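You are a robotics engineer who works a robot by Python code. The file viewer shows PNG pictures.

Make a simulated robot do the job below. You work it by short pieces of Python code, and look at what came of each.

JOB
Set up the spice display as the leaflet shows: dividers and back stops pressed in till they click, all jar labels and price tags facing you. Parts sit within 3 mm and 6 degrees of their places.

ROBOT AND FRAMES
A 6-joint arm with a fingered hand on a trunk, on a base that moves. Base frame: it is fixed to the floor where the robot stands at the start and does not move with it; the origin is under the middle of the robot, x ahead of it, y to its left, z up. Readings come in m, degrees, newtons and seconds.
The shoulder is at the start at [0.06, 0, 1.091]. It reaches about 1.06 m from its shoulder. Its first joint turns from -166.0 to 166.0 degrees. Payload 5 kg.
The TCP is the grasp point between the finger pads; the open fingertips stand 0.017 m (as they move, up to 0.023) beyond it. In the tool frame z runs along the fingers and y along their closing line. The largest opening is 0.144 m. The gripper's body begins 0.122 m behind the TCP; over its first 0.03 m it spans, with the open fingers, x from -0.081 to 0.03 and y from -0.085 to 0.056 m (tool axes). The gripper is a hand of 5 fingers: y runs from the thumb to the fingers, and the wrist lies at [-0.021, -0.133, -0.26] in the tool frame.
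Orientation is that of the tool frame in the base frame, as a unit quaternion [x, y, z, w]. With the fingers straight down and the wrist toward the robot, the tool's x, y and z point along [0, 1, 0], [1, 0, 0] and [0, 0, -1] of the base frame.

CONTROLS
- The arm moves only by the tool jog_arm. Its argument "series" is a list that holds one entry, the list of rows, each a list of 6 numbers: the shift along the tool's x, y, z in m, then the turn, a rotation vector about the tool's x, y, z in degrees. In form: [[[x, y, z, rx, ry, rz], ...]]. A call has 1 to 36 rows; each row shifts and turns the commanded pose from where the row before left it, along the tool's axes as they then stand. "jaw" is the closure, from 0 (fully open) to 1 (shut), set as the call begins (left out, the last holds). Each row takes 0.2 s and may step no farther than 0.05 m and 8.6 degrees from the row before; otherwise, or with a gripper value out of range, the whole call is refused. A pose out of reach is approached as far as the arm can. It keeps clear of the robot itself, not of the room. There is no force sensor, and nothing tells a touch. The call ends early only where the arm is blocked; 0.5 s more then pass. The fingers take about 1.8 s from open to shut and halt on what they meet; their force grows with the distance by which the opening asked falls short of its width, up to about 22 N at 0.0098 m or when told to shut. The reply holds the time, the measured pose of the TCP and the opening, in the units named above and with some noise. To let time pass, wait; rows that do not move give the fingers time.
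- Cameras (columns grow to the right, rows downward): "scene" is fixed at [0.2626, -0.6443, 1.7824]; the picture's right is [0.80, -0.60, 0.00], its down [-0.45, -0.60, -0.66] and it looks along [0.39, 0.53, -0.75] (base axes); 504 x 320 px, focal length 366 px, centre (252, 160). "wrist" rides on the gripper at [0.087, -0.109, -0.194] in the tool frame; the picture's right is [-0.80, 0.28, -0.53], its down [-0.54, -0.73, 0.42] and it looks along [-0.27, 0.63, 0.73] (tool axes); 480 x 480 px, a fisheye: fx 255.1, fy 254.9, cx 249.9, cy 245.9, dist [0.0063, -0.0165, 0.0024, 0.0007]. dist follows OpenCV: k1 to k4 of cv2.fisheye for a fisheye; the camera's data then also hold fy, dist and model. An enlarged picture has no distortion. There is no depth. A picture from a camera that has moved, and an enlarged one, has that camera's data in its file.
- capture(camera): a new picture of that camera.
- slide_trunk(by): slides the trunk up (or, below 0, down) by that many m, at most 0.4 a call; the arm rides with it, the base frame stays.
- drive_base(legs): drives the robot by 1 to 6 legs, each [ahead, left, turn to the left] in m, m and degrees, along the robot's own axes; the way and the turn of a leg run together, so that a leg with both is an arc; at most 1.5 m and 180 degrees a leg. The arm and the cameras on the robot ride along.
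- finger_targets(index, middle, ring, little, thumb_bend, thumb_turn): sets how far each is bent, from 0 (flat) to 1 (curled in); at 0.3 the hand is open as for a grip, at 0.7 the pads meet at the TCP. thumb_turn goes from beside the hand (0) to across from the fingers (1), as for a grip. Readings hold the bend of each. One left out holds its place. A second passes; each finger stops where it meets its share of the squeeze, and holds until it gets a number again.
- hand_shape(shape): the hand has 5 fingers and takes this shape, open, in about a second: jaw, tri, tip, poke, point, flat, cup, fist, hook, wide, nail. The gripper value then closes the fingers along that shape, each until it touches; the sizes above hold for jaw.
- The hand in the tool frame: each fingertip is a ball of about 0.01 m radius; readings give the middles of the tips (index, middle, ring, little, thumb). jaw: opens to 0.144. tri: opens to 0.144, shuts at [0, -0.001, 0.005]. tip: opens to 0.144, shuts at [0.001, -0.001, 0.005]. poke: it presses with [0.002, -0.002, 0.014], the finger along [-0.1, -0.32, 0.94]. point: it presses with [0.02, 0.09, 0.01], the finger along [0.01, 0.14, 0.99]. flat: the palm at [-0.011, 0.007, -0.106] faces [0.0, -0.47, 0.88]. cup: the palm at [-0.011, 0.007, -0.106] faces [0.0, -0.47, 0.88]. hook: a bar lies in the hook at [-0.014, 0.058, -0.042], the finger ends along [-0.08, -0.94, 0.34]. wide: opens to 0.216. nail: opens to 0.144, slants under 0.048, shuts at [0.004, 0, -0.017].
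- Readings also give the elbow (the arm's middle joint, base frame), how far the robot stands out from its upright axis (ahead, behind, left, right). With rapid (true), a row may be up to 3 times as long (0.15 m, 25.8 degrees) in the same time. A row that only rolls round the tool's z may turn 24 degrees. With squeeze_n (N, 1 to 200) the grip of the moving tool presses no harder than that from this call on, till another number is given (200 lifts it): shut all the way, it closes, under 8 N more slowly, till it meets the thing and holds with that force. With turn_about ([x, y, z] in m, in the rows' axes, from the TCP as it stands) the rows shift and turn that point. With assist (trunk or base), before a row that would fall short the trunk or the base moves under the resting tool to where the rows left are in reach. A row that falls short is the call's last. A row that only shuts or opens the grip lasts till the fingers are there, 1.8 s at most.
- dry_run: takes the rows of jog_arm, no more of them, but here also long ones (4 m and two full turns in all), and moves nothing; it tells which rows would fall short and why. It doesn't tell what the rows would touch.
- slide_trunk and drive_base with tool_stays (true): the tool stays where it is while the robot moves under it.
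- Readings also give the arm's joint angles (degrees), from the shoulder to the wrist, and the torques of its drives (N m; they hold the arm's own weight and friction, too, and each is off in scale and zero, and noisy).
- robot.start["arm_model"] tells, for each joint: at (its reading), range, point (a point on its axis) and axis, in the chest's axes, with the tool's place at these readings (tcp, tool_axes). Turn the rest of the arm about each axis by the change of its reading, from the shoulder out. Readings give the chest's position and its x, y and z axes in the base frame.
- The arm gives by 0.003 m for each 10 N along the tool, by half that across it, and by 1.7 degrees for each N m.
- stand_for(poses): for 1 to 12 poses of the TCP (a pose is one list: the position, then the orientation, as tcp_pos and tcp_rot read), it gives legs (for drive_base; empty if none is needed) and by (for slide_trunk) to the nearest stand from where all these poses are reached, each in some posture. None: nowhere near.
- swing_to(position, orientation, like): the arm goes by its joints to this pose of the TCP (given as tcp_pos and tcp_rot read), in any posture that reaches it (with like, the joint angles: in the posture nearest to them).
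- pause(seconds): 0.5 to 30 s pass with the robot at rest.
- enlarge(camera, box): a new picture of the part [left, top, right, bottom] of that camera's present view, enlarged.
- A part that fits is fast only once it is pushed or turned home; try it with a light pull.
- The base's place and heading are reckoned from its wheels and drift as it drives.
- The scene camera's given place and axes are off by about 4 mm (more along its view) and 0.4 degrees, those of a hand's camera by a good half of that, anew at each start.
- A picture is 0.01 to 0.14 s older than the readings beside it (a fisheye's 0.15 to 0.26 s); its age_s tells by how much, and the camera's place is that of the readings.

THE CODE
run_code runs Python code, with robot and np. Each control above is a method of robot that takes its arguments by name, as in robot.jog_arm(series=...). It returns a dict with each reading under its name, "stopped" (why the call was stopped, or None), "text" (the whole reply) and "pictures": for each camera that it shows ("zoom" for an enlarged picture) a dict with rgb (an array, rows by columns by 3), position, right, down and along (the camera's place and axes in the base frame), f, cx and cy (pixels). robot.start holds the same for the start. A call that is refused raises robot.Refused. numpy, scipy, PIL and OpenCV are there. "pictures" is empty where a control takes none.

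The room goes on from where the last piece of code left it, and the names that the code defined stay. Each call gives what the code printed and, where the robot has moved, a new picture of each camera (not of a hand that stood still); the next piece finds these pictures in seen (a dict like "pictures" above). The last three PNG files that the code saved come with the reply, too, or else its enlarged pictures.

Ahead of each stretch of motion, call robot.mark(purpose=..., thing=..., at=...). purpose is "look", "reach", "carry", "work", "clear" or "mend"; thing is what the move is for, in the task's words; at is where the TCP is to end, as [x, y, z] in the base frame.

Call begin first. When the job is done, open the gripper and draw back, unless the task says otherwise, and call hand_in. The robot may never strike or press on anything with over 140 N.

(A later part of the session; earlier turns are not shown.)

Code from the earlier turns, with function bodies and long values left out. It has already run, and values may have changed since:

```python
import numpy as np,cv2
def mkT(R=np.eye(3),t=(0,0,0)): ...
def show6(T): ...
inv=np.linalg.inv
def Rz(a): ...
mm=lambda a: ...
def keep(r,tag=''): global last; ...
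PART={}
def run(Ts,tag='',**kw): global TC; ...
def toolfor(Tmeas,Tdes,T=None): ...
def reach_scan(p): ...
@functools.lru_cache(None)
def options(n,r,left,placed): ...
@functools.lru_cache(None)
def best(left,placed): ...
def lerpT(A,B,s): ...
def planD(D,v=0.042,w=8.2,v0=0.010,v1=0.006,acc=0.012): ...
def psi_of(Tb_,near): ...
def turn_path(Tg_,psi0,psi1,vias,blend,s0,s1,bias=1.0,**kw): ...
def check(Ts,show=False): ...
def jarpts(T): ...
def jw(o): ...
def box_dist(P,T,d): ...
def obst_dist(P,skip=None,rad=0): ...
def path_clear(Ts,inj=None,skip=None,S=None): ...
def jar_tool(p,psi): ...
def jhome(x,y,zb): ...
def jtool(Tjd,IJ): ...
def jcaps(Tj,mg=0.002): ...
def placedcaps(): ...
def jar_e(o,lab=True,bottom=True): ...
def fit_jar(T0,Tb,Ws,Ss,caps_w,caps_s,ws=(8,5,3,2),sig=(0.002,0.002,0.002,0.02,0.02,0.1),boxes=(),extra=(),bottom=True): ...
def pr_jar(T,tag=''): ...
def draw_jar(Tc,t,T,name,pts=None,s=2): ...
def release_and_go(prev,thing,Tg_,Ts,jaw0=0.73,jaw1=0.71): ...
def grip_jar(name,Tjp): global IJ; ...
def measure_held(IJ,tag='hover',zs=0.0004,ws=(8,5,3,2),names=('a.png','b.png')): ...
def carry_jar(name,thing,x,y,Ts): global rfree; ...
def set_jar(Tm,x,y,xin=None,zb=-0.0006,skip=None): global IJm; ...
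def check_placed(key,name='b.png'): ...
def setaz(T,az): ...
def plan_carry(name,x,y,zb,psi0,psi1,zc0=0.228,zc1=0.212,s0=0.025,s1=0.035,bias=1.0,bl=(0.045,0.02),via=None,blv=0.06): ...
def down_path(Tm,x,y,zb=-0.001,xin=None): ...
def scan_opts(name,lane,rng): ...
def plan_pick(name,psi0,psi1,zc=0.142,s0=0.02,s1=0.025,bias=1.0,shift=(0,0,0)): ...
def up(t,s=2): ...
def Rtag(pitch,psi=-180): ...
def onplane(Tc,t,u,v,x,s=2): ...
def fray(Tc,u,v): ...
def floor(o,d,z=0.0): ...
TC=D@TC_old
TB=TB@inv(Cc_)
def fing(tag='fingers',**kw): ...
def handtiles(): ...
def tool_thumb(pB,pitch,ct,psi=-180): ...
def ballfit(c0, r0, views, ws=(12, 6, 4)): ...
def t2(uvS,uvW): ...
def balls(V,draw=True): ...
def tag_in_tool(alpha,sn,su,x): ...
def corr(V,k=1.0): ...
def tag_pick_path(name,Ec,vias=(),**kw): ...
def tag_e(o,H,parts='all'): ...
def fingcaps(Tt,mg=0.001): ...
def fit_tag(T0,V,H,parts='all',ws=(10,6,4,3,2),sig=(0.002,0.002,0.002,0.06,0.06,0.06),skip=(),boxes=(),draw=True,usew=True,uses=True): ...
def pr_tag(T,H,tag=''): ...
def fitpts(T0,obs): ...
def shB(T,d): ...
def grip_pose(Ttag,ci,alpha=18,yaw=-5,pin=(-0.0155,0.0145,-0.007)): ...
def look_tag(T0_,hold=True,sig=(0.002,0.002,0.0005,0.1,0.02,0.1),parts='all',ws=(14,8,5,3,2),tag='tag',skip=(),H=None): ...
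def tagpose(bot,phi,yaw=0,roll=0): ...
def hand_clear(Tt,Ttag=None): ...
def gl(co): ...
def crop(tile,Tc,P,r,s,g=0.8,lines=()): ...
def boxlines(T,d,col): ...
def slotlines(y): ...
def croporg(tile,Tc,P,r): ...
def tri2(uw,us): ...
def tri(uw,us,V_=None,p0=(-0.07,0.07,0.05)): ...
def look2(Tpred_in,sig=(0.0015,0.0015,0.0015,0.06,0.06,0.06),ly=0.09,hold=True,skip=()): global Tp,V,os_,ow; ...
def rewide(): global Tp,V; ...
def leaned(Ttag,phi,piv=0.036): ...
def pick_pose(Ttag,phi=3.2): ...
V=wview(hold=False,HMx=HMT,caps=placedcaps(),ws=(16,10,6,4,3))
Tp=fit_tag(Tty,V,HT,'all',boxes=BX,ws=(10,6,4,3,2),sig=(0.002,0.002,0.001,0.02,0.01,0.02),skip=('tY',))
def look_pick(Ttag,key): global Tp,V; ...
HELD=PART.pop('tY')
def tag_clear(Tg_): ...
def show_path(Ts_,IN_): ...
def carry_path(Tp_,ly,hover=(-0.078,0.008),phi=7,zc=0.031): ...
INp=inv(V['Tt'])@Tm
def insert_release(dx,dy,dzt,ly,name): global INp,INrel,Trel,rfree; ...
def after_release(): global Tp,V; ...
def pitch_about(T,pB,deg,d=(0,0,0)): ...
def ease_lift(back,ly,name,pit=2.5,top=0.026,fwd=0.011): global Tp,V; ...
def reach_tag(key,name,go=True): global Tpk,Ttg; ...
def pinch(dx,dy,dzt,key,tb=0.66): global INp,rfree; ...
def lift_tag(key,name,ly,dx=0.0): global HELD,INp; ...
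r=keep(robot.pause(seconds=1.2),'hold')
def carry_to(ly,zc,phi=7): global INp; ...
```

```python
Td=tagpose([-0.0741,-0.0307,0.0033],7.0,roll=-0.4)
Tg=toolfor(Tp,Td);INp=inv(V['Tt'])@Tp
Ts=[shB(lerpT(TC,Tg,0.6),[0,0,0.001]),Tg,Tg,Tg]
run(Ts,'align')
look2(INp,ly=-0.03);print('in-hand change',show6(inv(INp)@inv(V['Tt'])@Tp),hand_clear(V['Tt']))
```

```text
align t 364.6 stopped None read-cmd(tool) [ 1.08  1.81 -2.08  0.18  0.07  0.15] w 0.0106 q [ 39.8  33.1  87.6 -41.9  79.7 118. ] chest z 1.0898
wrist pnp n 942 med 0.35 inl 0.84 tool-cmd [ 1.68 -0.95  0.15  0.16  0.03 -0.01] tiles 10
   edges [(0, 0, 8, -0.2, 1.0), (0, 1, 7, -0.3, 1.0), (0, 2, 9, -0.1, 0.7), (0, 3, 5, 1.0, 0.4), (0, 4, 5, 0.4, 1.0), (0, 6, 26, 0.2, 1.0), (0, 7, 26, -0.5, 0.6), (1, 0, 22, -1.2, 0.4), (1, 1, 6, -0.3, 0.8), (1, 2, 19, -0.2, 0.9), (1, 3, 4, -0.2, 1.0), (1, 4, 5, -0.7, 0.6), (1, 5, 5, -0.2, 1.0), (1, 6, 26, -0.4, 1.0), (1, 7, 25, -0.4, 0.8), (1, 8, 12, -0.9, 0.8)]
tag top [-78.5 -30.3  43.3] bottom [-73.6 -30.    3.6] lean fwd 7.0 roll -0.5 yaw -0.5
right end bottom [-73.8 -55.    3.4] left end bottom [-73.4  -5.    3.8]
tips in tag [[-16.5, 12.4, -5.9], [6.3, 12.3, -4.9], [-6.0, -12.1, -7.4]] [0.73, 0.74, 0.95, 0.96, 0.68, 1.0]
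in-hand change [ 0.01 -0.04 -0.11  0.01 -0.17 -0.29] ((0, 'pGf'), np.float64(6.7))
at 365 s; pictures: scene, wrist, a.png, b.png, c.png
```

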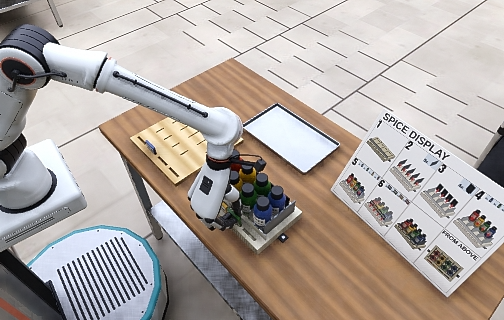

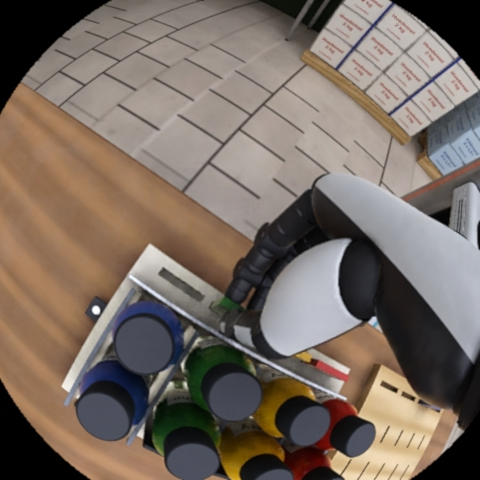

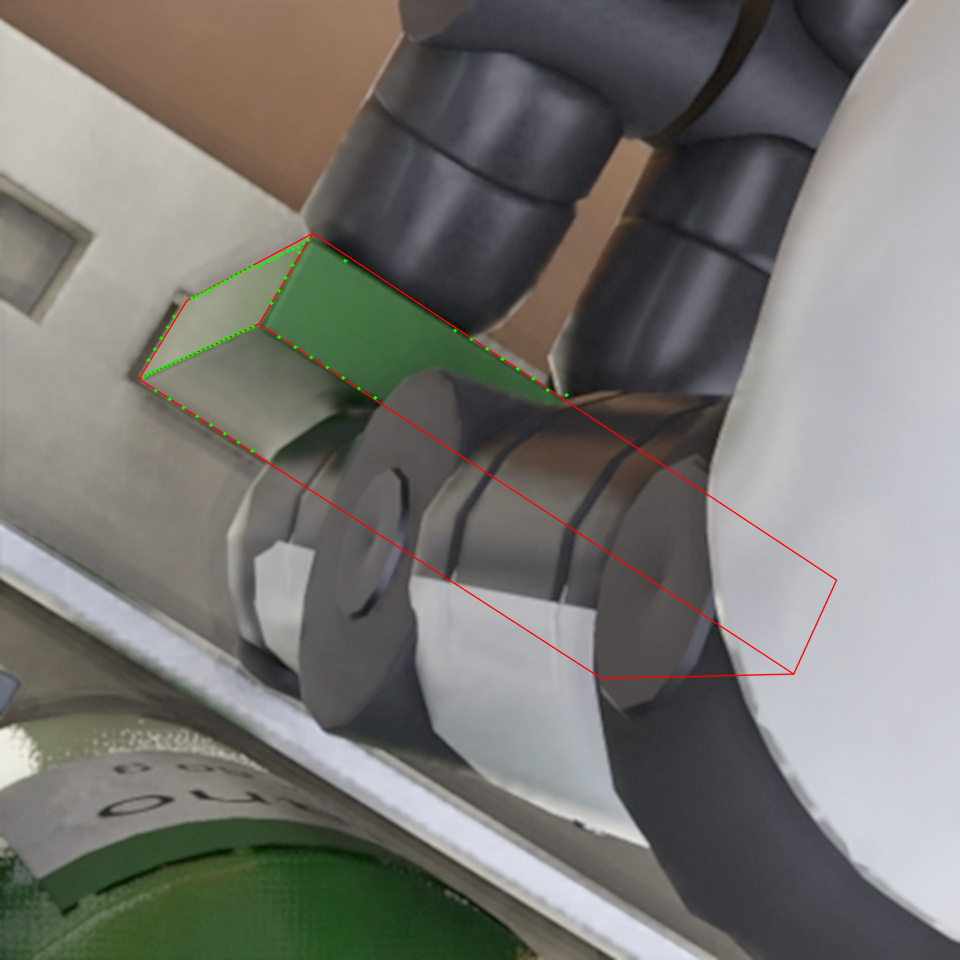

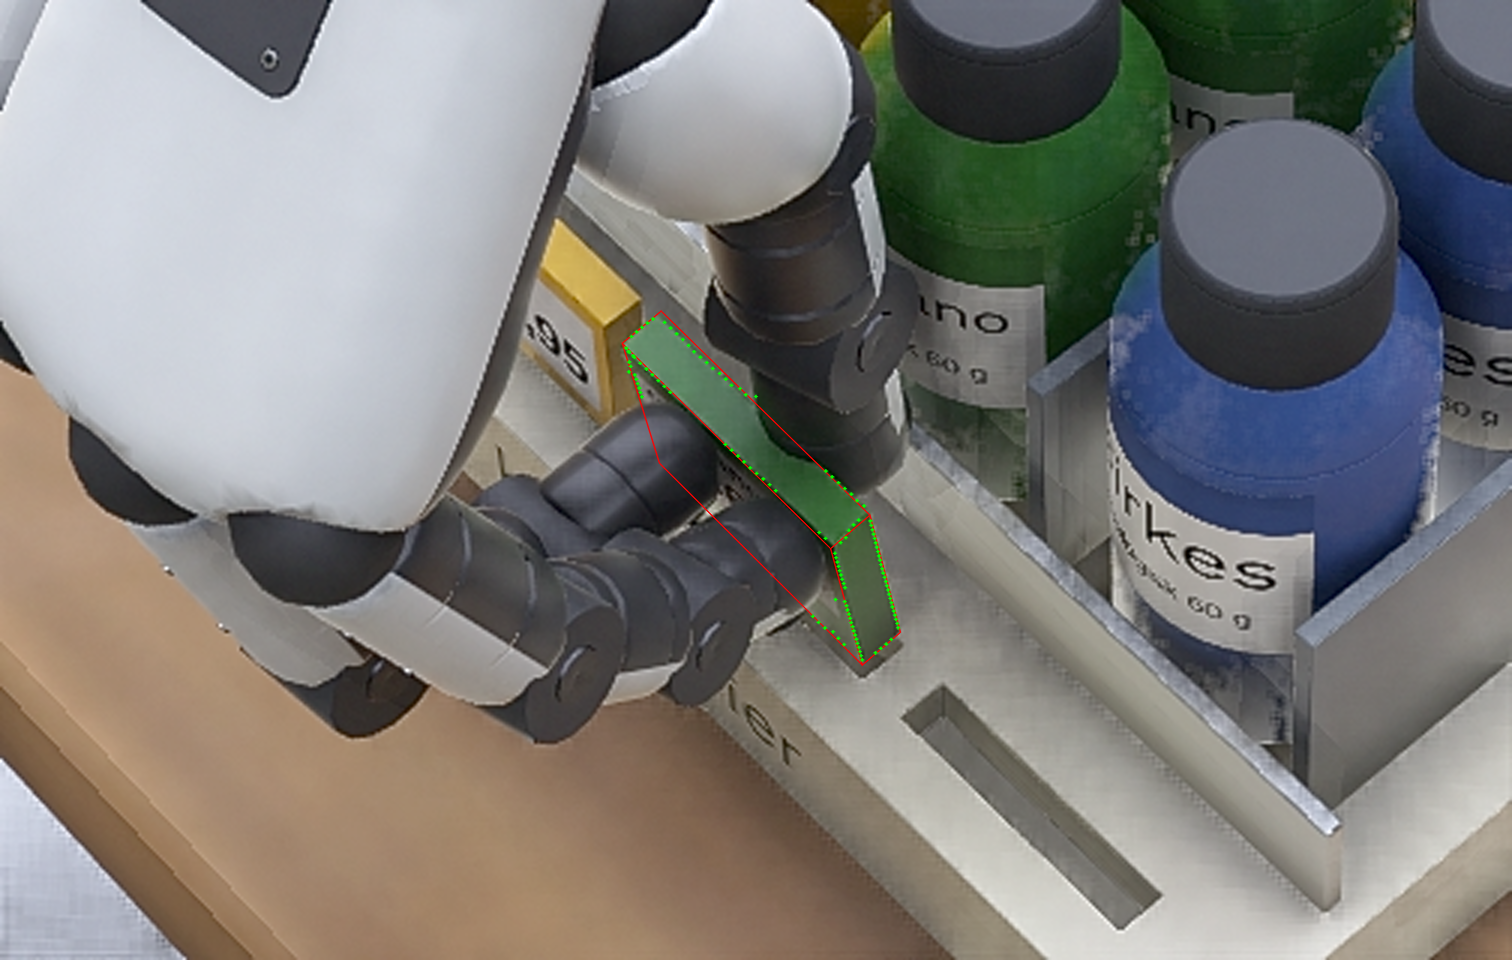

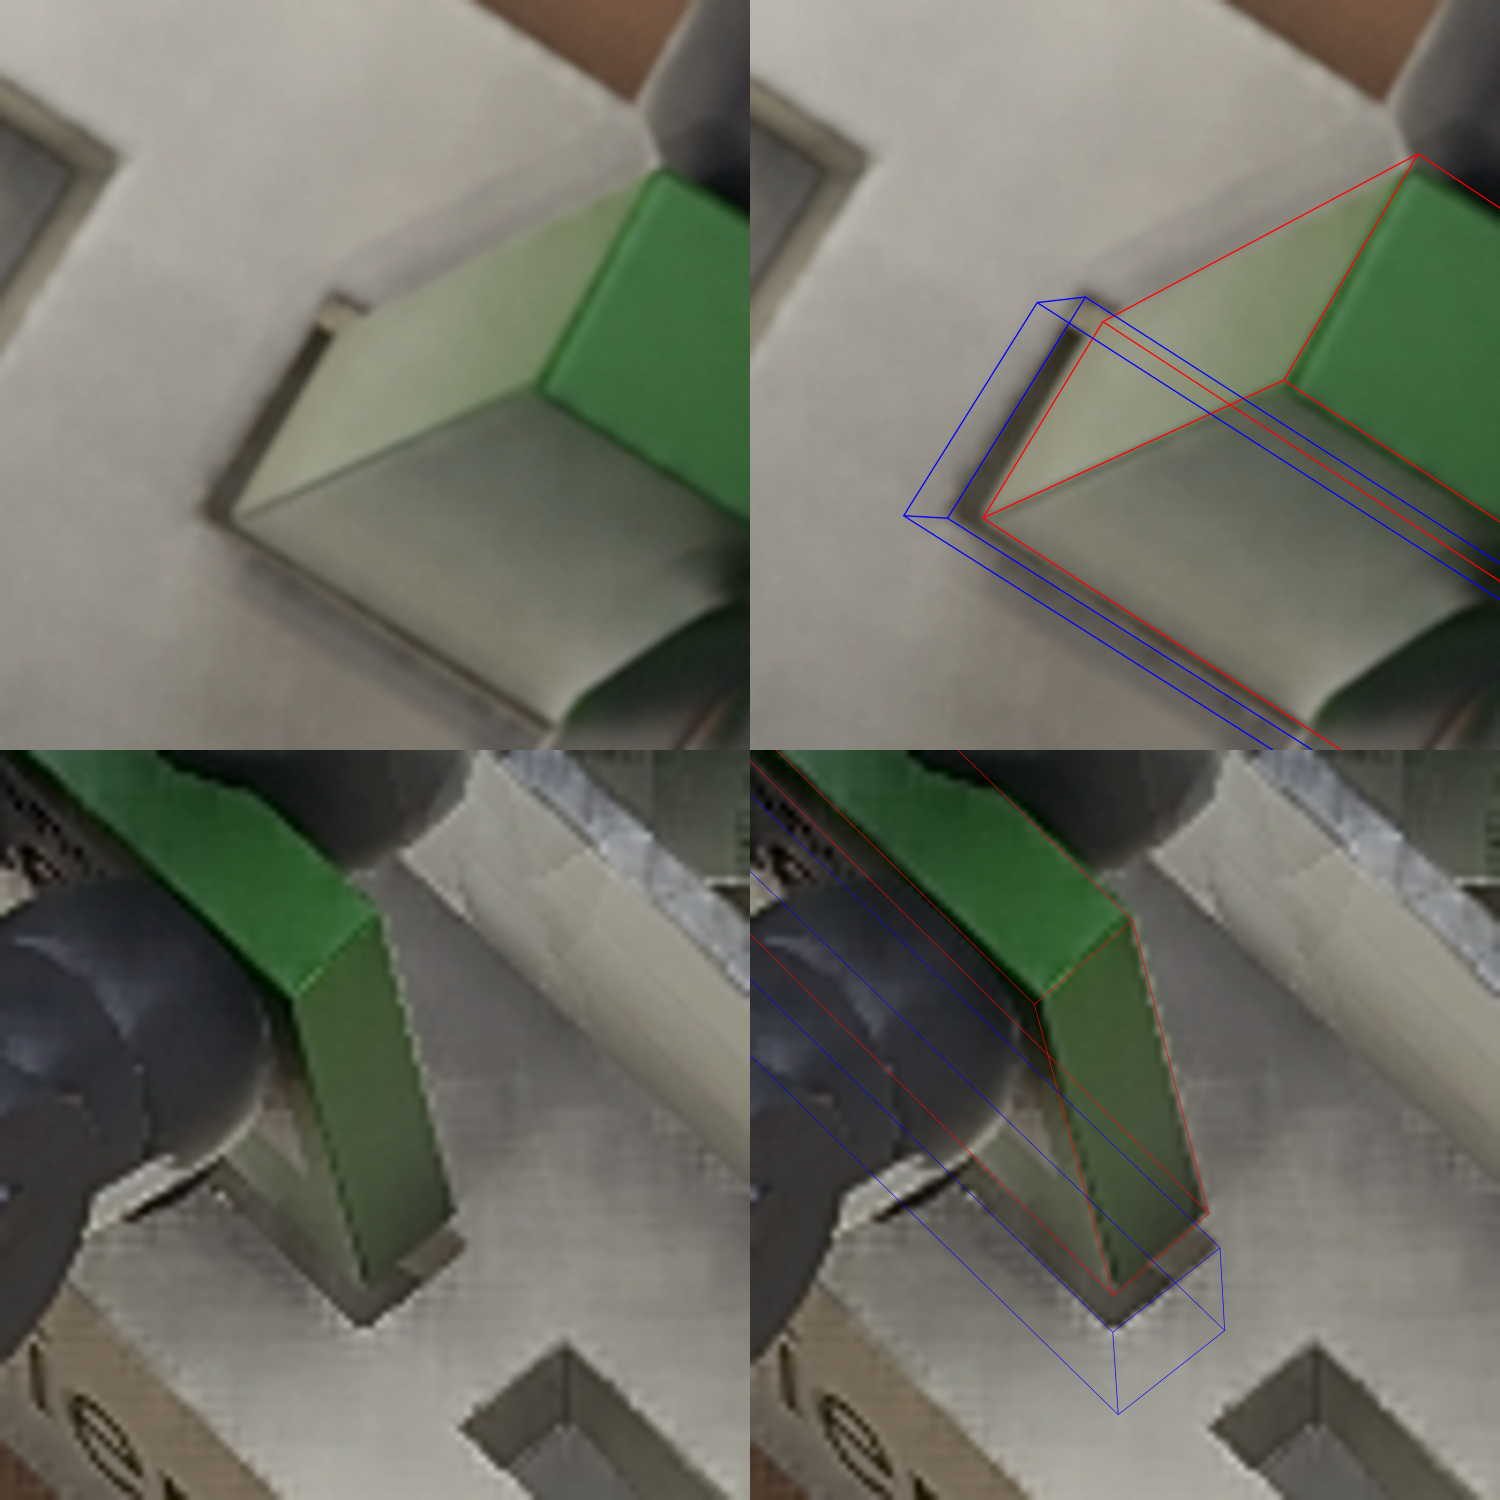

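```python
insert_release(-0.0005,-0.0001,0.0093,-0.03,'green price tag')
```

```text
insert t 366.3 stopped None read-cmd(tool) [ 0.79  2.76 -2.34  0.18  0.07  0.15] w 0.0107 q [ 39.8  33.7  87.9 -41.6  78.5 118.7] chest z 1.0898
force [-0.4  0.1  0.1]
wrist pnp n 907 med 0.33 inl 0.84 tool-cmd [ 1.96 -1.   -0.39  0.19  0.02  0.01] tiles 10
   edges [(0, 1, 7, -0.3, 1.0), (0, 2, 8, -0.1, 0.8), (0, 4, 5, 0.5, 1.0), (0, 6, 24, 0.3, 1.0), (0, 7, 23, -0.5, 0.9), (1, 0, 21, -0.2, 0.8), (1, 2, 19, -0.3, 0.8), (1, 4, 5, -1.0, 0.4), (1, 5, 5, -0.4, 1.0), (1, 6, 24, -0.2, 1.0), (1, 7, 23, -0.3, 0.7), (1, 8, 13, -0.5, 0.8)]
tag top [-78.9 -30.7  34.6] bottom [-73.4 -30.   -5. ] lean fwd 7.8 roll -1.2 yaw -1.0
right end bottom [-73.9 -55.   -5.5] left end bottom [-73.   -5.   -4.5]
tips in tag [[-16.6, 12.2, -5.6], [6.2, 12.3, -4.8], [-5.9, -12.2, -7.6]] [0.73, 0.74, 0.95, 0.96, 0.68, 1.0]
in-hand change [-0.11  0.1   0.07 -0.8  -0.58 -0.56]
release t 367.5 None w 0.0213 [0.7, 0.69, 0.95, 0.96, 0.68, 1.0] [[10.8, 15.4, 4.0], [-14.6, 15.1, 4.2], [-34.6, -10.0, -79.1], [-51.4, -11.5, -88.5], [1.3, -20.0, 6.8]]
force [-5.1  1.2 -0.4]
wrist pnp n 881 med 0.32 inl 0.86 tool-cmd [ 1.89 -2.97  0.47  0.22  0.02 -0.11] tiles 10
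   edges [(0, 1, 8, -0.7, 0.9), (0, 2, 21, -0.4, 0.9), (0, 4, 5, 0.4, 1.0), (0, 6, 24, 0.3, 1.0), (0, 7, 23, -0.6, 0.8), (1, 0, 26, -0.2, 0.9), (1, 2, 33, -0.2, 0.5), (1, 4, 5, -1.2, 0.2), (1, 5, 5, -0.5, 1.0), (1, 6, 24, -0.3, 1.0), (1, 7, 23, -0.4, 0.7), (1, 8, 23, -0.0, 0.9)]
tag top [-80.4 -30.8  34.3] bottom [-73.5 -30.2  -5.1] lean fwd 10.0 roll -1.1 yaw -0.7
tips in tag [[-19.9, 21.5, -12.0], [5.2, 23.6, -15.3], [-6.7, -12.8, -10.3]] ((0, 'pGf'), np.float64(1.4)) hand moved (B) [ 2.1  0.2 -0.2]
tips in B [[-99.7, -50.2, 18.4], [-101.0, -25.0, 15.3], [-66.1, -37.6, 26.3]]
at 368 s; pictures: scene, wrist, c.png, a.png, b.png
```

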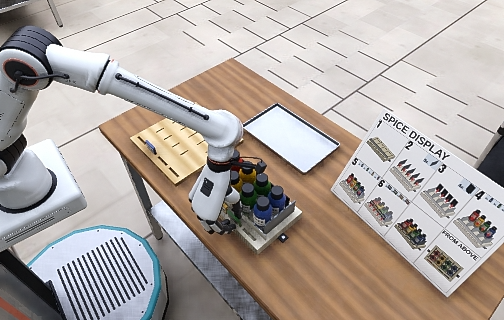

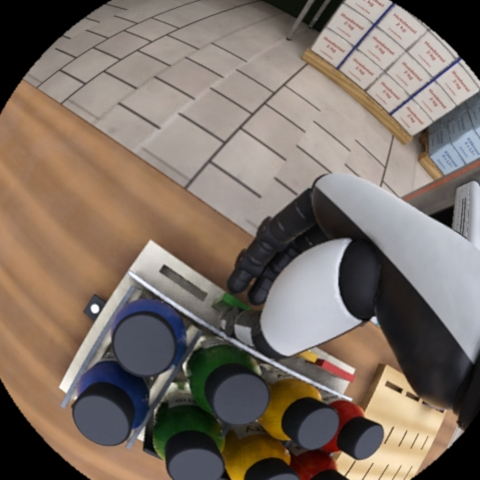

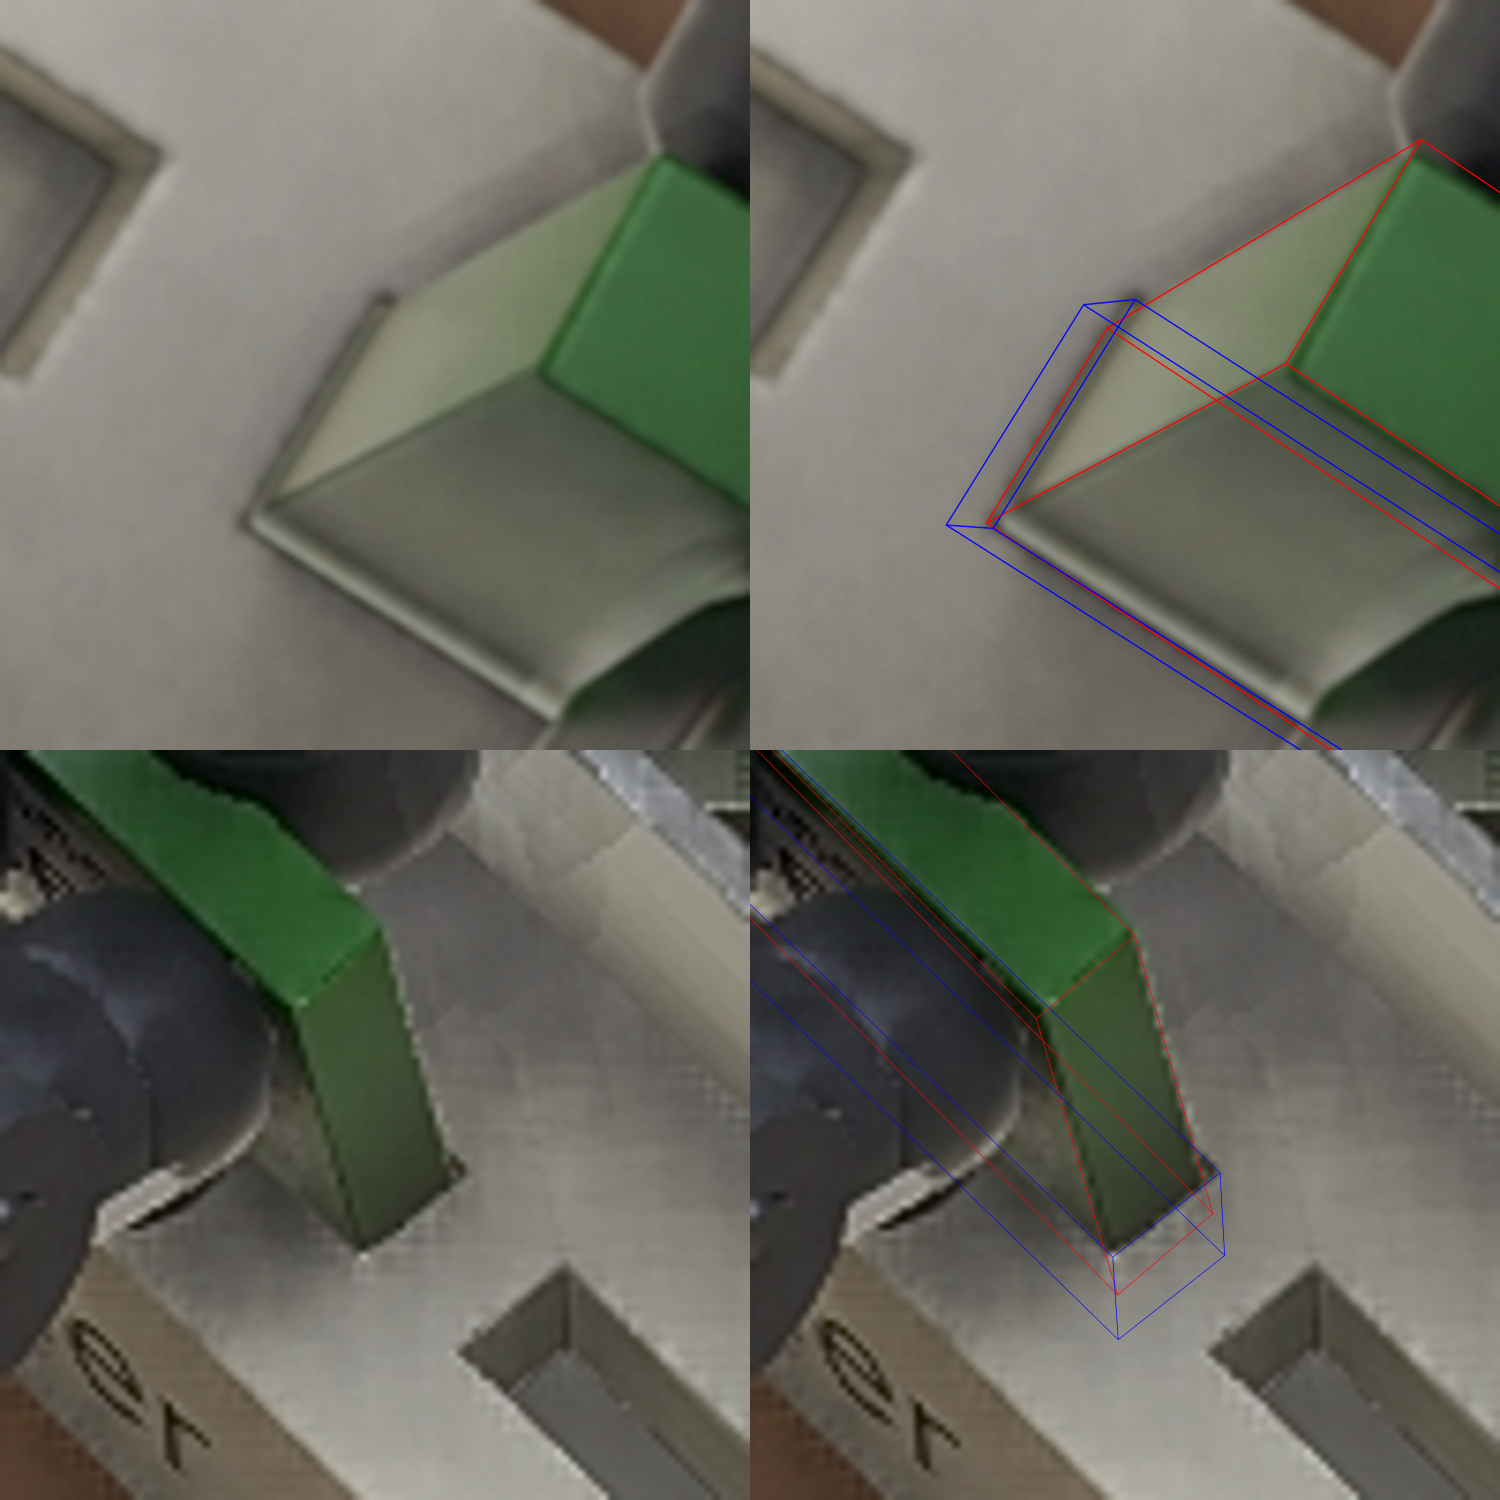

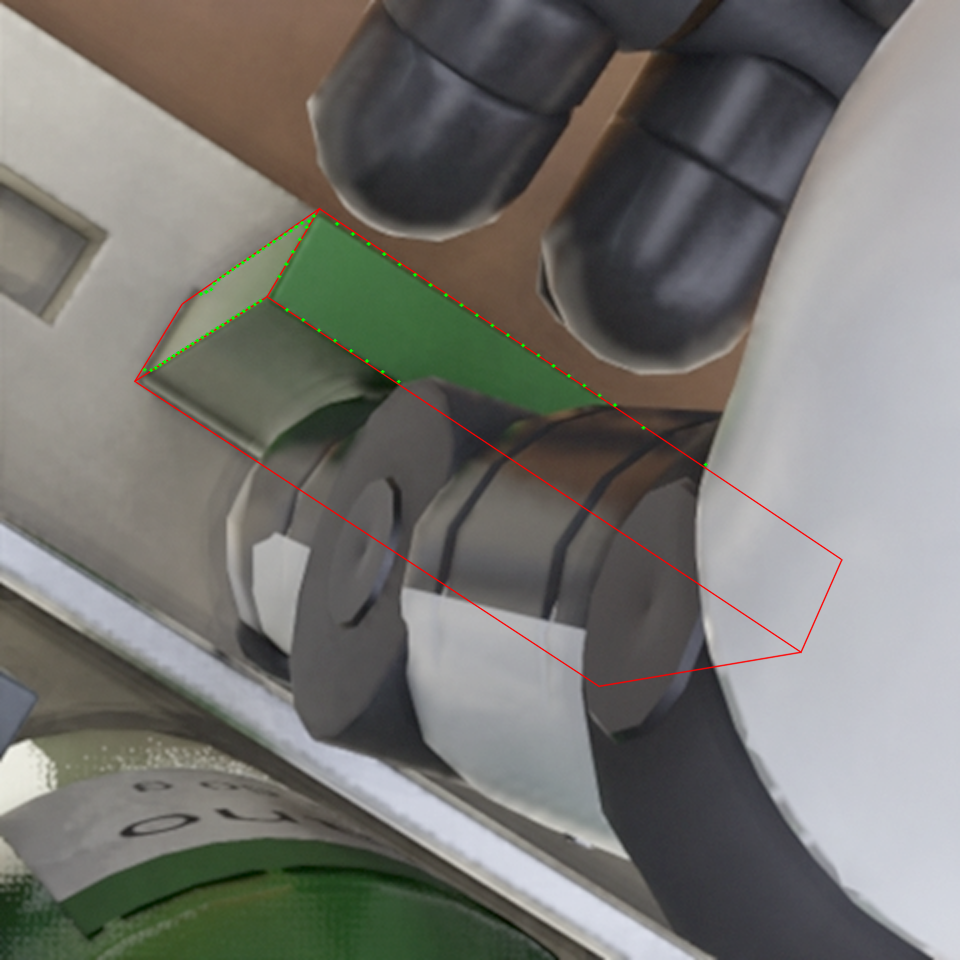

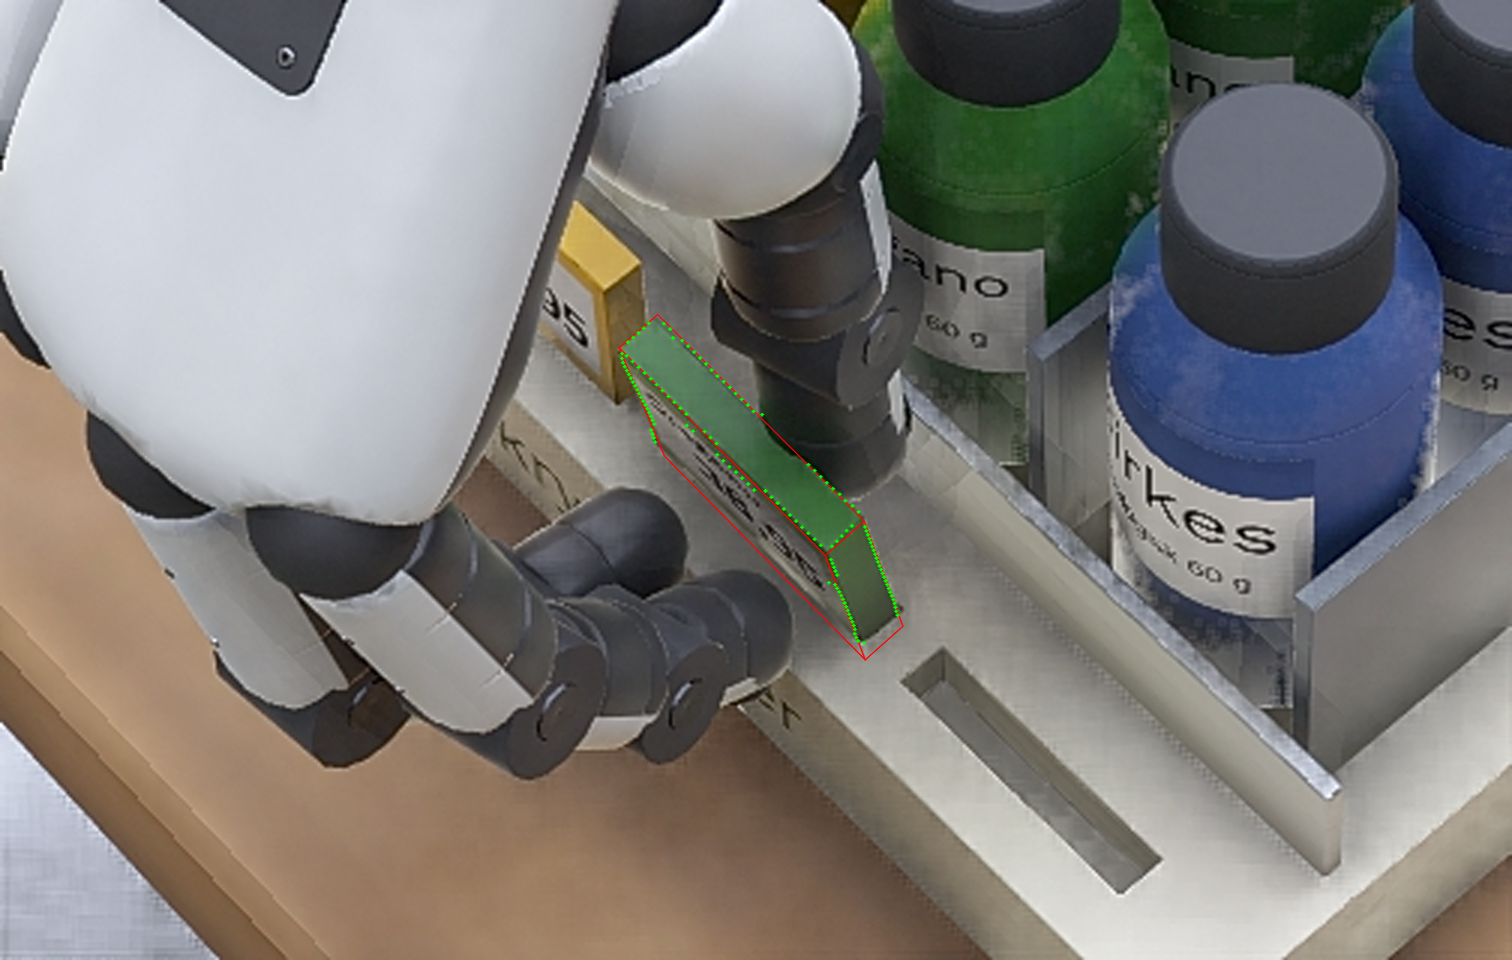

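```python
ease_lift(0.0026,-0.03,'green',pit=3.5,top=0.023,fwd=0.011)
```

```text
pitch 19.5 -> 23.0
clear t 369.7 stopped None read-cmd(tool) [ 0.16  2.62 -3.11 -0.18  0.09  0.15] w 0.0219 q [ 41.4  29.3  91.4 -38.6  75.8 117.4] chest z 1.0898
[  1.7 -18.9   5.2] [0.66, 0.67, 0.95, 0.96, 0.66, 1.0]
wrist pnp n 960 med 0.48 inl 0.8 tool-cmd [ 1.74 -0.58  0.14  0.05  0.07 -0.07] tiles 12
   edges [(0, 1, 8, 0.2, 0.8), (0, 2, 4, 2.4, 0.0), (0, 4, 5, 0.5, 0.8), (0, 6, 21, 0.1, 1.0), (0, 7, 20, 0.2, 0.8), (1, 0, 9, -0.1, 1.0), (1, 2, 6, 2.2, 0.0), (1, 4, 5, -0.4, 1.0), (1, 5, 3, 0.1, 0.7), (1, 6, 21, -0.4, 1.0), (1, 7, 10, 0.0, 0.8), (1, 8, 20, -0.1, 0.8)]
green top [-73.5 -29.9  31.1] bottom [-73.2 -30.3  -8.9] lean fwd 0.5 roll 0.6 yaw -2.2
tips in tag [[-17.8, 36.9, 4.8], [5.5, 39.1, 4.0], [-6.5, 4.5, 18.6]] ((13, 'pGf'), np.float64(24.6))
at 370 s; pictures: scene, wrist, a.png, b.png
```

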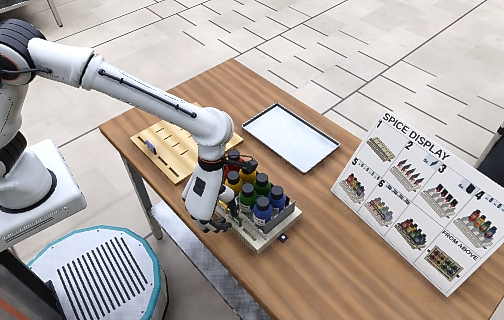

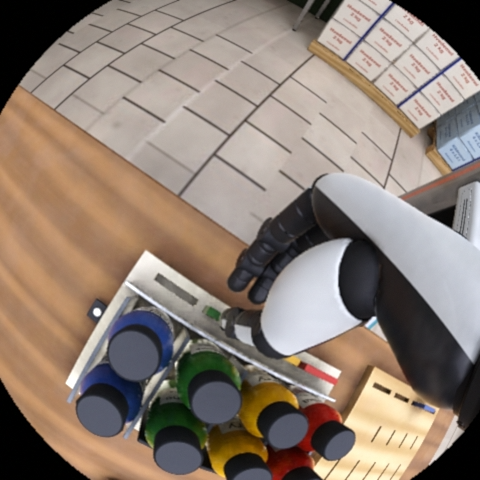

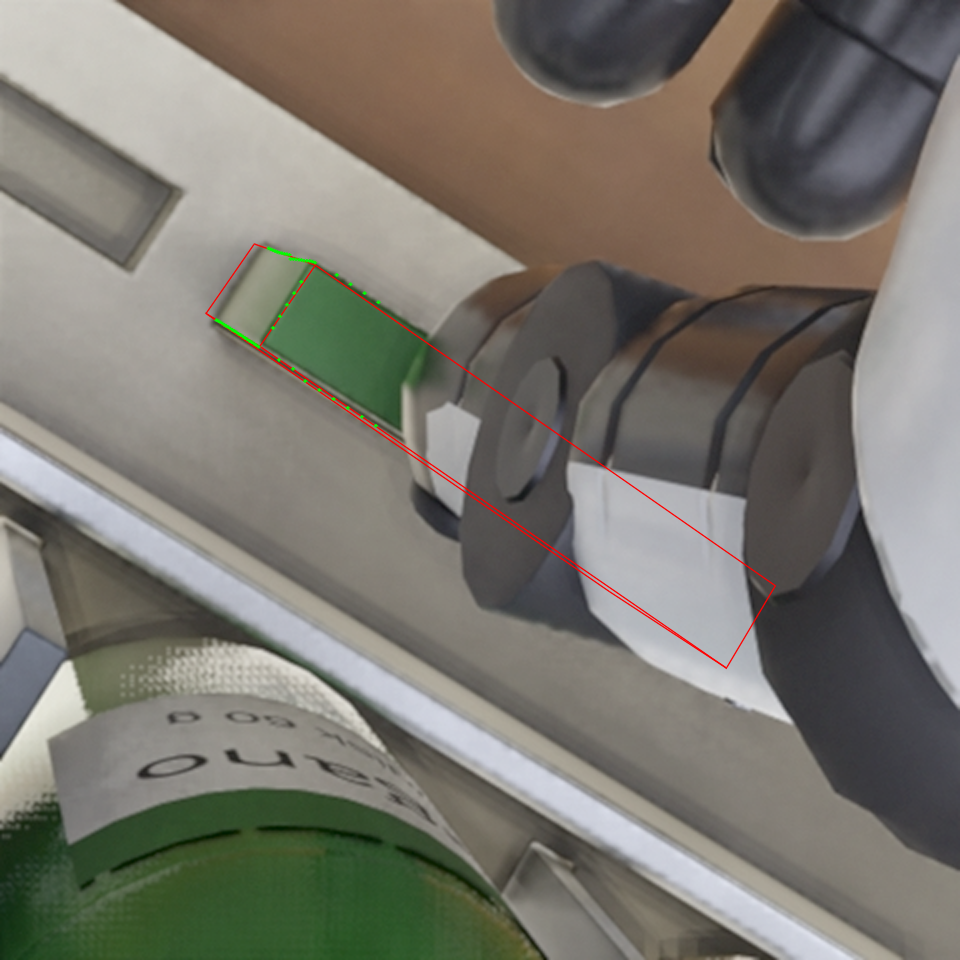

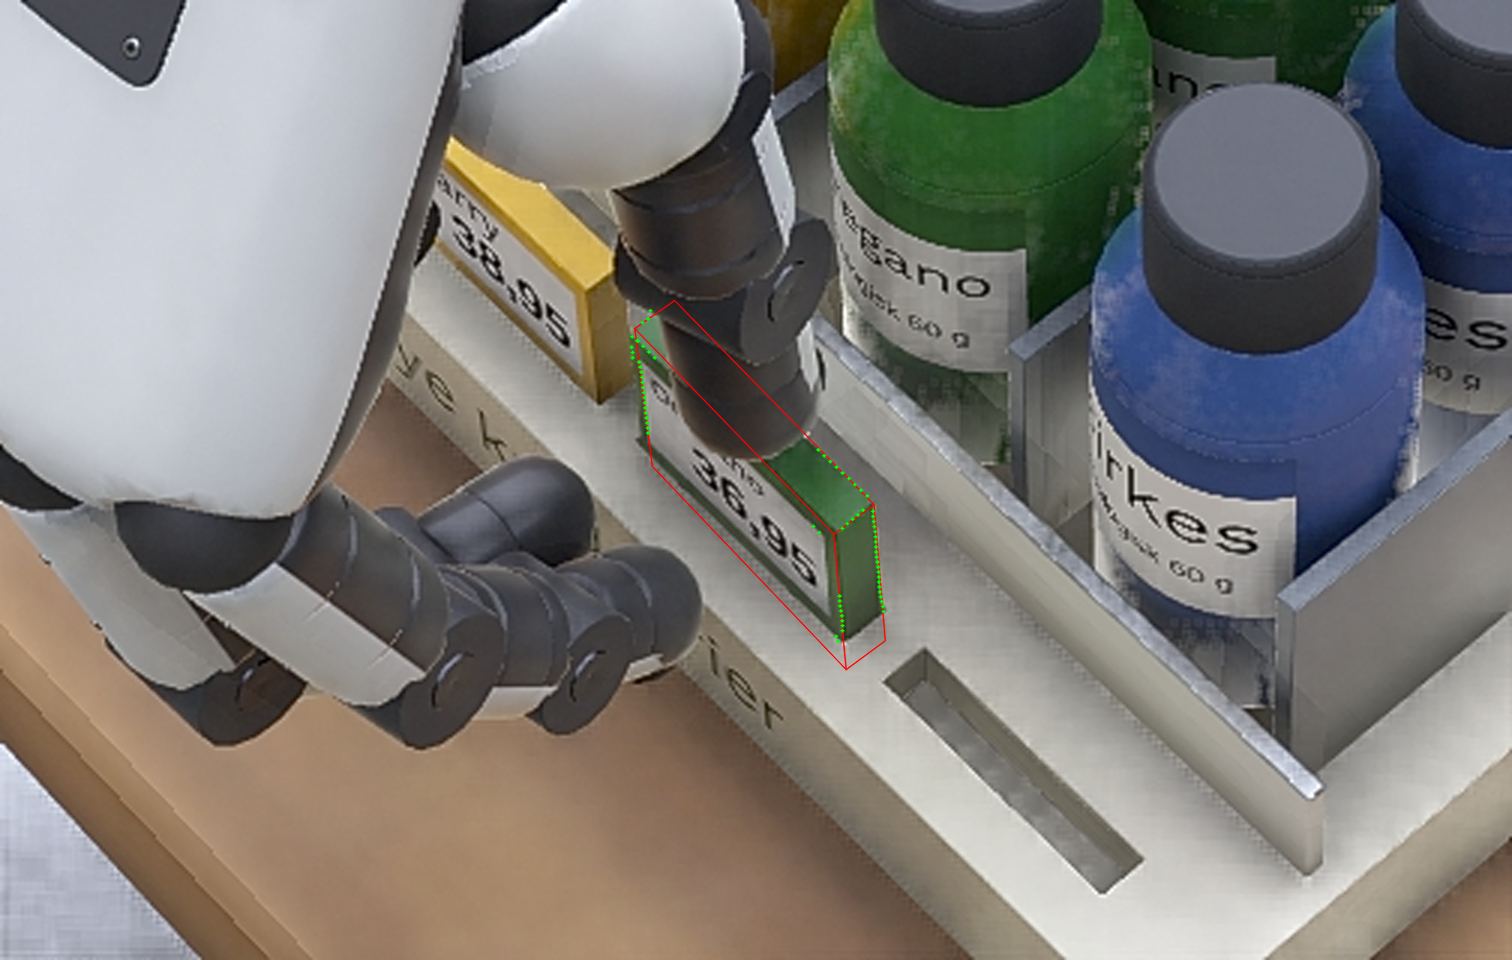

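```python
PART['T3']=(mkT(Rz(90),[-0.074,-0.0301,0.0314]),(0.05,0.008,0.040))
reach_tag('tB','blue price tag')
```

```text
[(11, 'T3'), (15, 'T3'), (15, 'T2'), (16, 'T2'), (16, 'T1'), (27, 'T1'), (63, 'T1'), (104, 'D1'), (73, 'tB'), (44, 'tB'), (24, 'tB'), (12, 'tB'), (9, 'tB'), (9, 'tB')]
rows 14 end [ -2.   6. 127. -28.  78. 156.] max step [5. 3. 5. 1. 1. 4.] min|j5| 74.0 elbow 91.0 127.0 err 0.0
every row is in reach
reach t 373.7 stopped None read-cmd(tool) [ 0.03  2.3  -1.22  0.28  0.06 -0.06] w 0.0221 q [ -1.4   5.2 127.1 -28.2  77.5 156.3] chest z 1.0906
shape t 375.0 None w 0.0199 [0.74, 0.74, 0.95, 0.96, 0.6, 1.0] [[8.4, -2.1, -1.9], [-14.6, -2.5, -5.2], [-34.6, -10.0, -79.1], [-51.4, -11.5, -88.5], [-0.4, -35.9, 4.7]]
wrist pnp n 1525 med 0.57 inl 0.75 tool-cmd [ 2.4  -0.37 -0.09  0.05 -0.17 -0.  ] tiles 9
   edges [(0, 1, 13, 0.2, 1.0), (0, 2, 28, -0.0, 0.9), (0, 4, 5, 0.7, 0.8), (0, 6, 19, -0.2, 0.8), (0, 7, 21, -0.2, 0.9), (1, 0, 33, -0.1, 1.0), (1, 2, 11, -0.8, 1.0), (1, 4, 5, -1.4, 0.0), (1, 5, 2, 0.6, 1.0), (1, 6, 20, -0.4, 1.0), (1, 7, 19, 2.2, 0.1)]
tB top [-94.7 384.4  16.7] bottom [-95.2 384.9 -23.3] lean fwd -0.8 roll -0.7 yaw -0.1
tips in tag [[-17.3, 16.7, 22.8], [5.9, 18.0, 24.1], [-7.3, -17.1, 27.1]] [0.74, 0.74, 0.95, 0.96, 0.6, 1.0]
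move (B) [  5.2   0.6 -28.6] [-2.51  4.11 28.71 -0.05  0.17  0.  ]
tips in nominal tag [[-17.1, 16.2, 22.0], [6.0, 17.4, 23.7], [-7.2, -17.7, 26.0]]
at 375 s; pictures: scene, wrist, a.png, b.png
```

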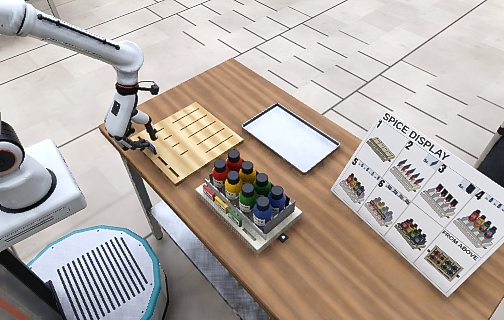

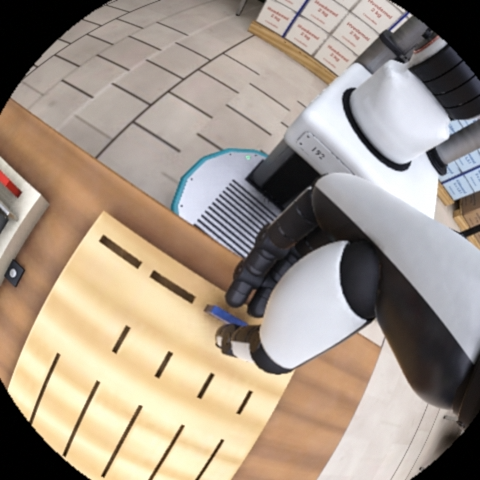

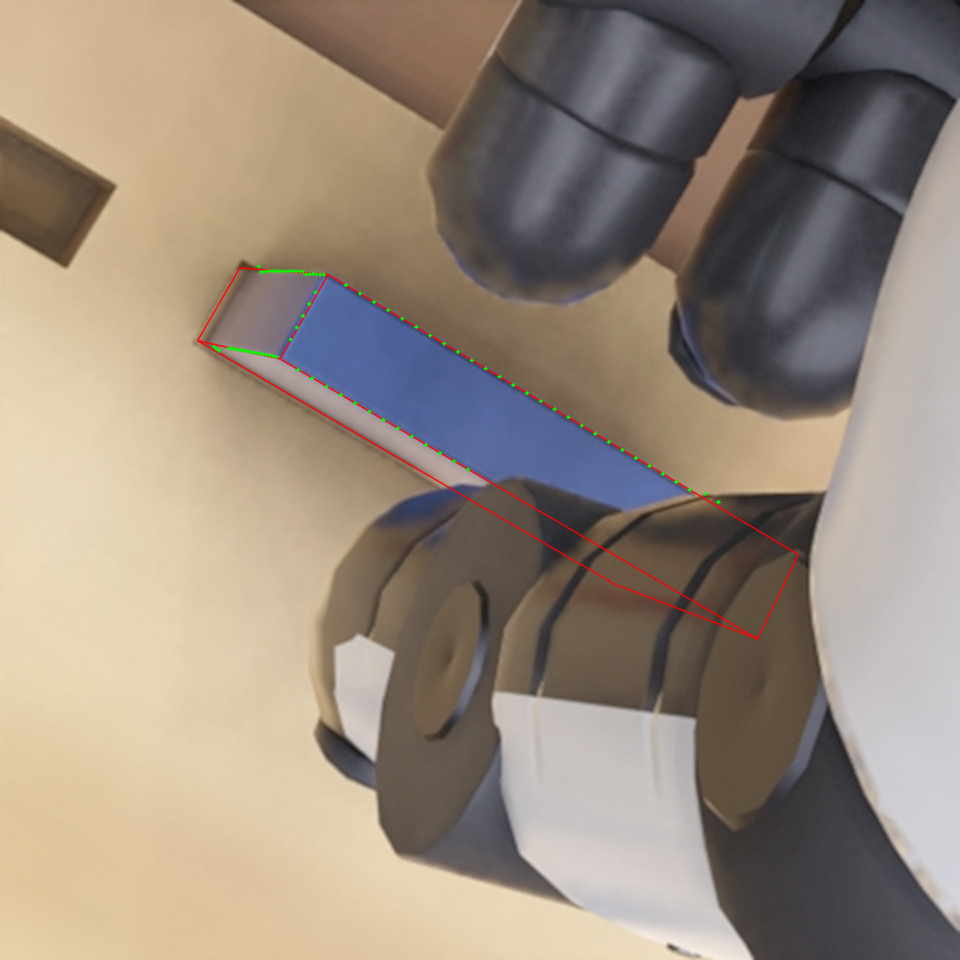

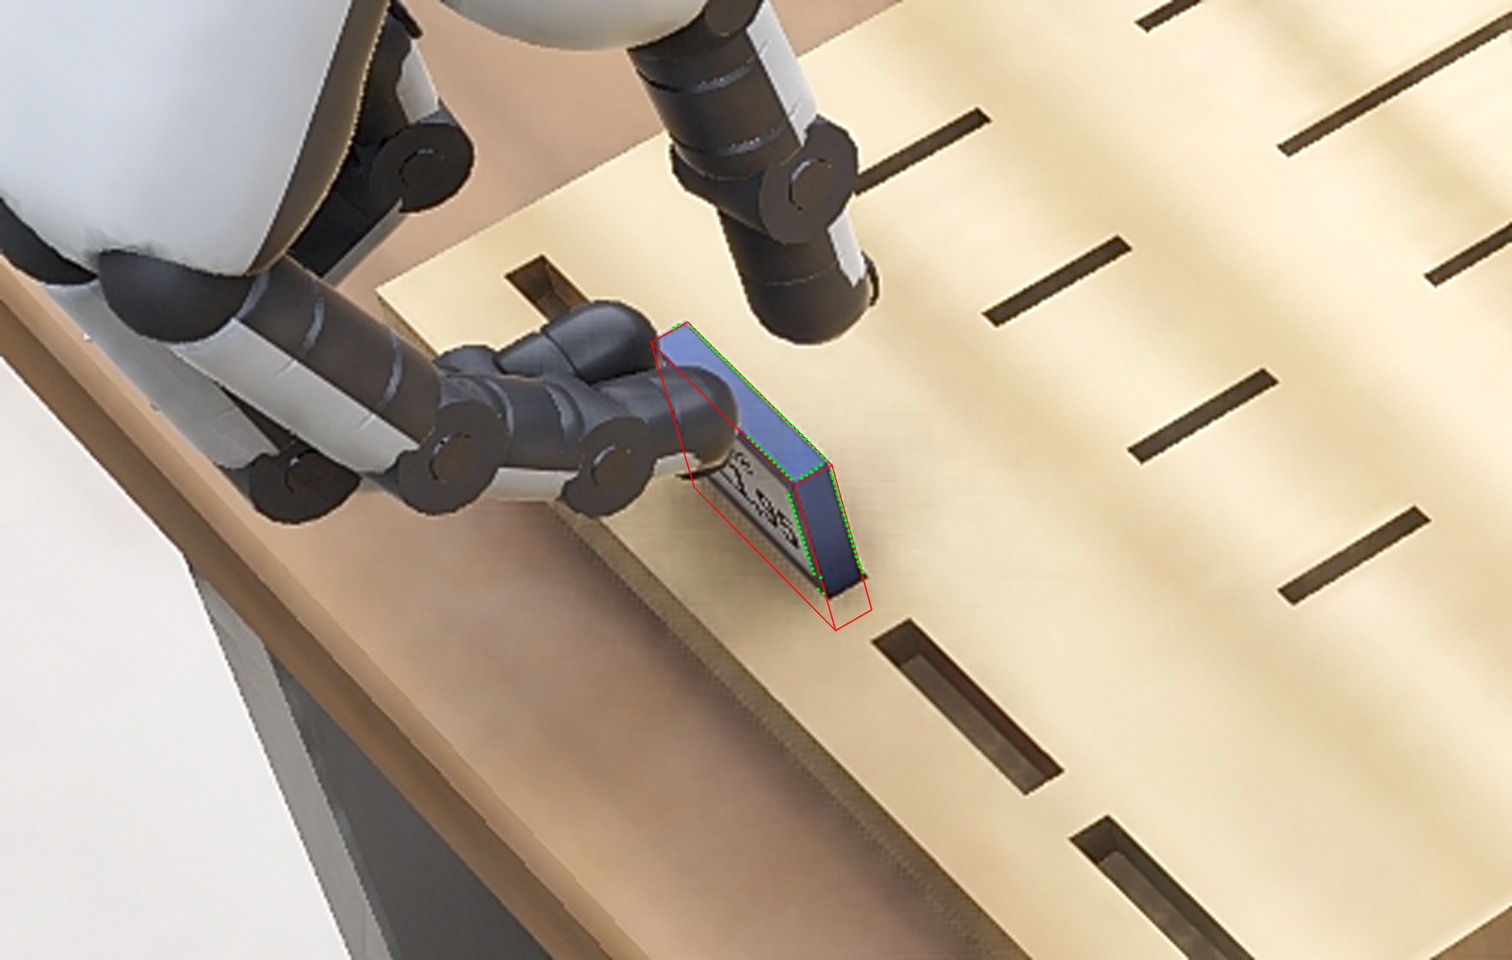

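```python
pinch(0.0040,0.0007,0.0305,'tB')
```

```text
down t 376.5 stopped None read-cmd(tool) [ 1.6   1.22 -0.31  0.27  0.07  0.02] w 0.0204 q [ -1.6   9.3 127.4 -26.6  72.1 158.9] chest z 1.0906
[[8.1, -2.4, -2.0], [-14.6, -2.5, -5.2], [-1.4, -36.7, 4.6]]
pinch t 377.8 None w 0.012 [0.74, 0.74, 0.95, 0.96, 0.7, 1.0] [[6.6, -1.9, -2.5], [-14.8, -0.8, -5.3], [-34.6, -10.0, -79.1], [-51.4, -11.5, -88.5], [0.1, -26.4, 7.0]]
force [-0.4  0.4 -2.3]
wrist pnp n 1529 med 0.64 inl 0.66 tool-cmd [ 1.68 -1.36 -0.28  0.04  0.07 -0.06] tiles 9
   edges [(0, 1, 6, 0.2, 0.3), (0, 2, 11, -1.5, 0.3), (0, 4, 5, 0.1, 1.0), (0, 6, 21, 0.3, 0.9), (0, 7, 21, 0.2, 1.0), (1, 0, 27, -0.3, 0.9), (1, 2, 26, -0.2, 1.0), (1, 4, 5, -0.2, 1.0), (1, 5, 5, 0.1, 1.0), (1, 6, 21, -0.7, 1.0), (1, 7, 20, 0.1, 0.9), (1, 8, 6, -0.5, 1.0)]
tB top [-95.3 384.5  16.9] bottom [-94.7 384.7 -23.1] lean fwd 0.8 roll -0.3 yaw 0.7
tips in tag [[-14.2, 11.6, -6.8], [7.3, 13.8, -6.1], [-7.5, -14.5, -8.8]] [0.74, 0.74, 0.95, 0.96, 0.7, 1.0]
vs wanted [-0.46 -1.11 -1.7   2.45 -0.39  0.67] pitch 18.7
at 378 s; pictures: scene, wrist, a.png, b.png
```

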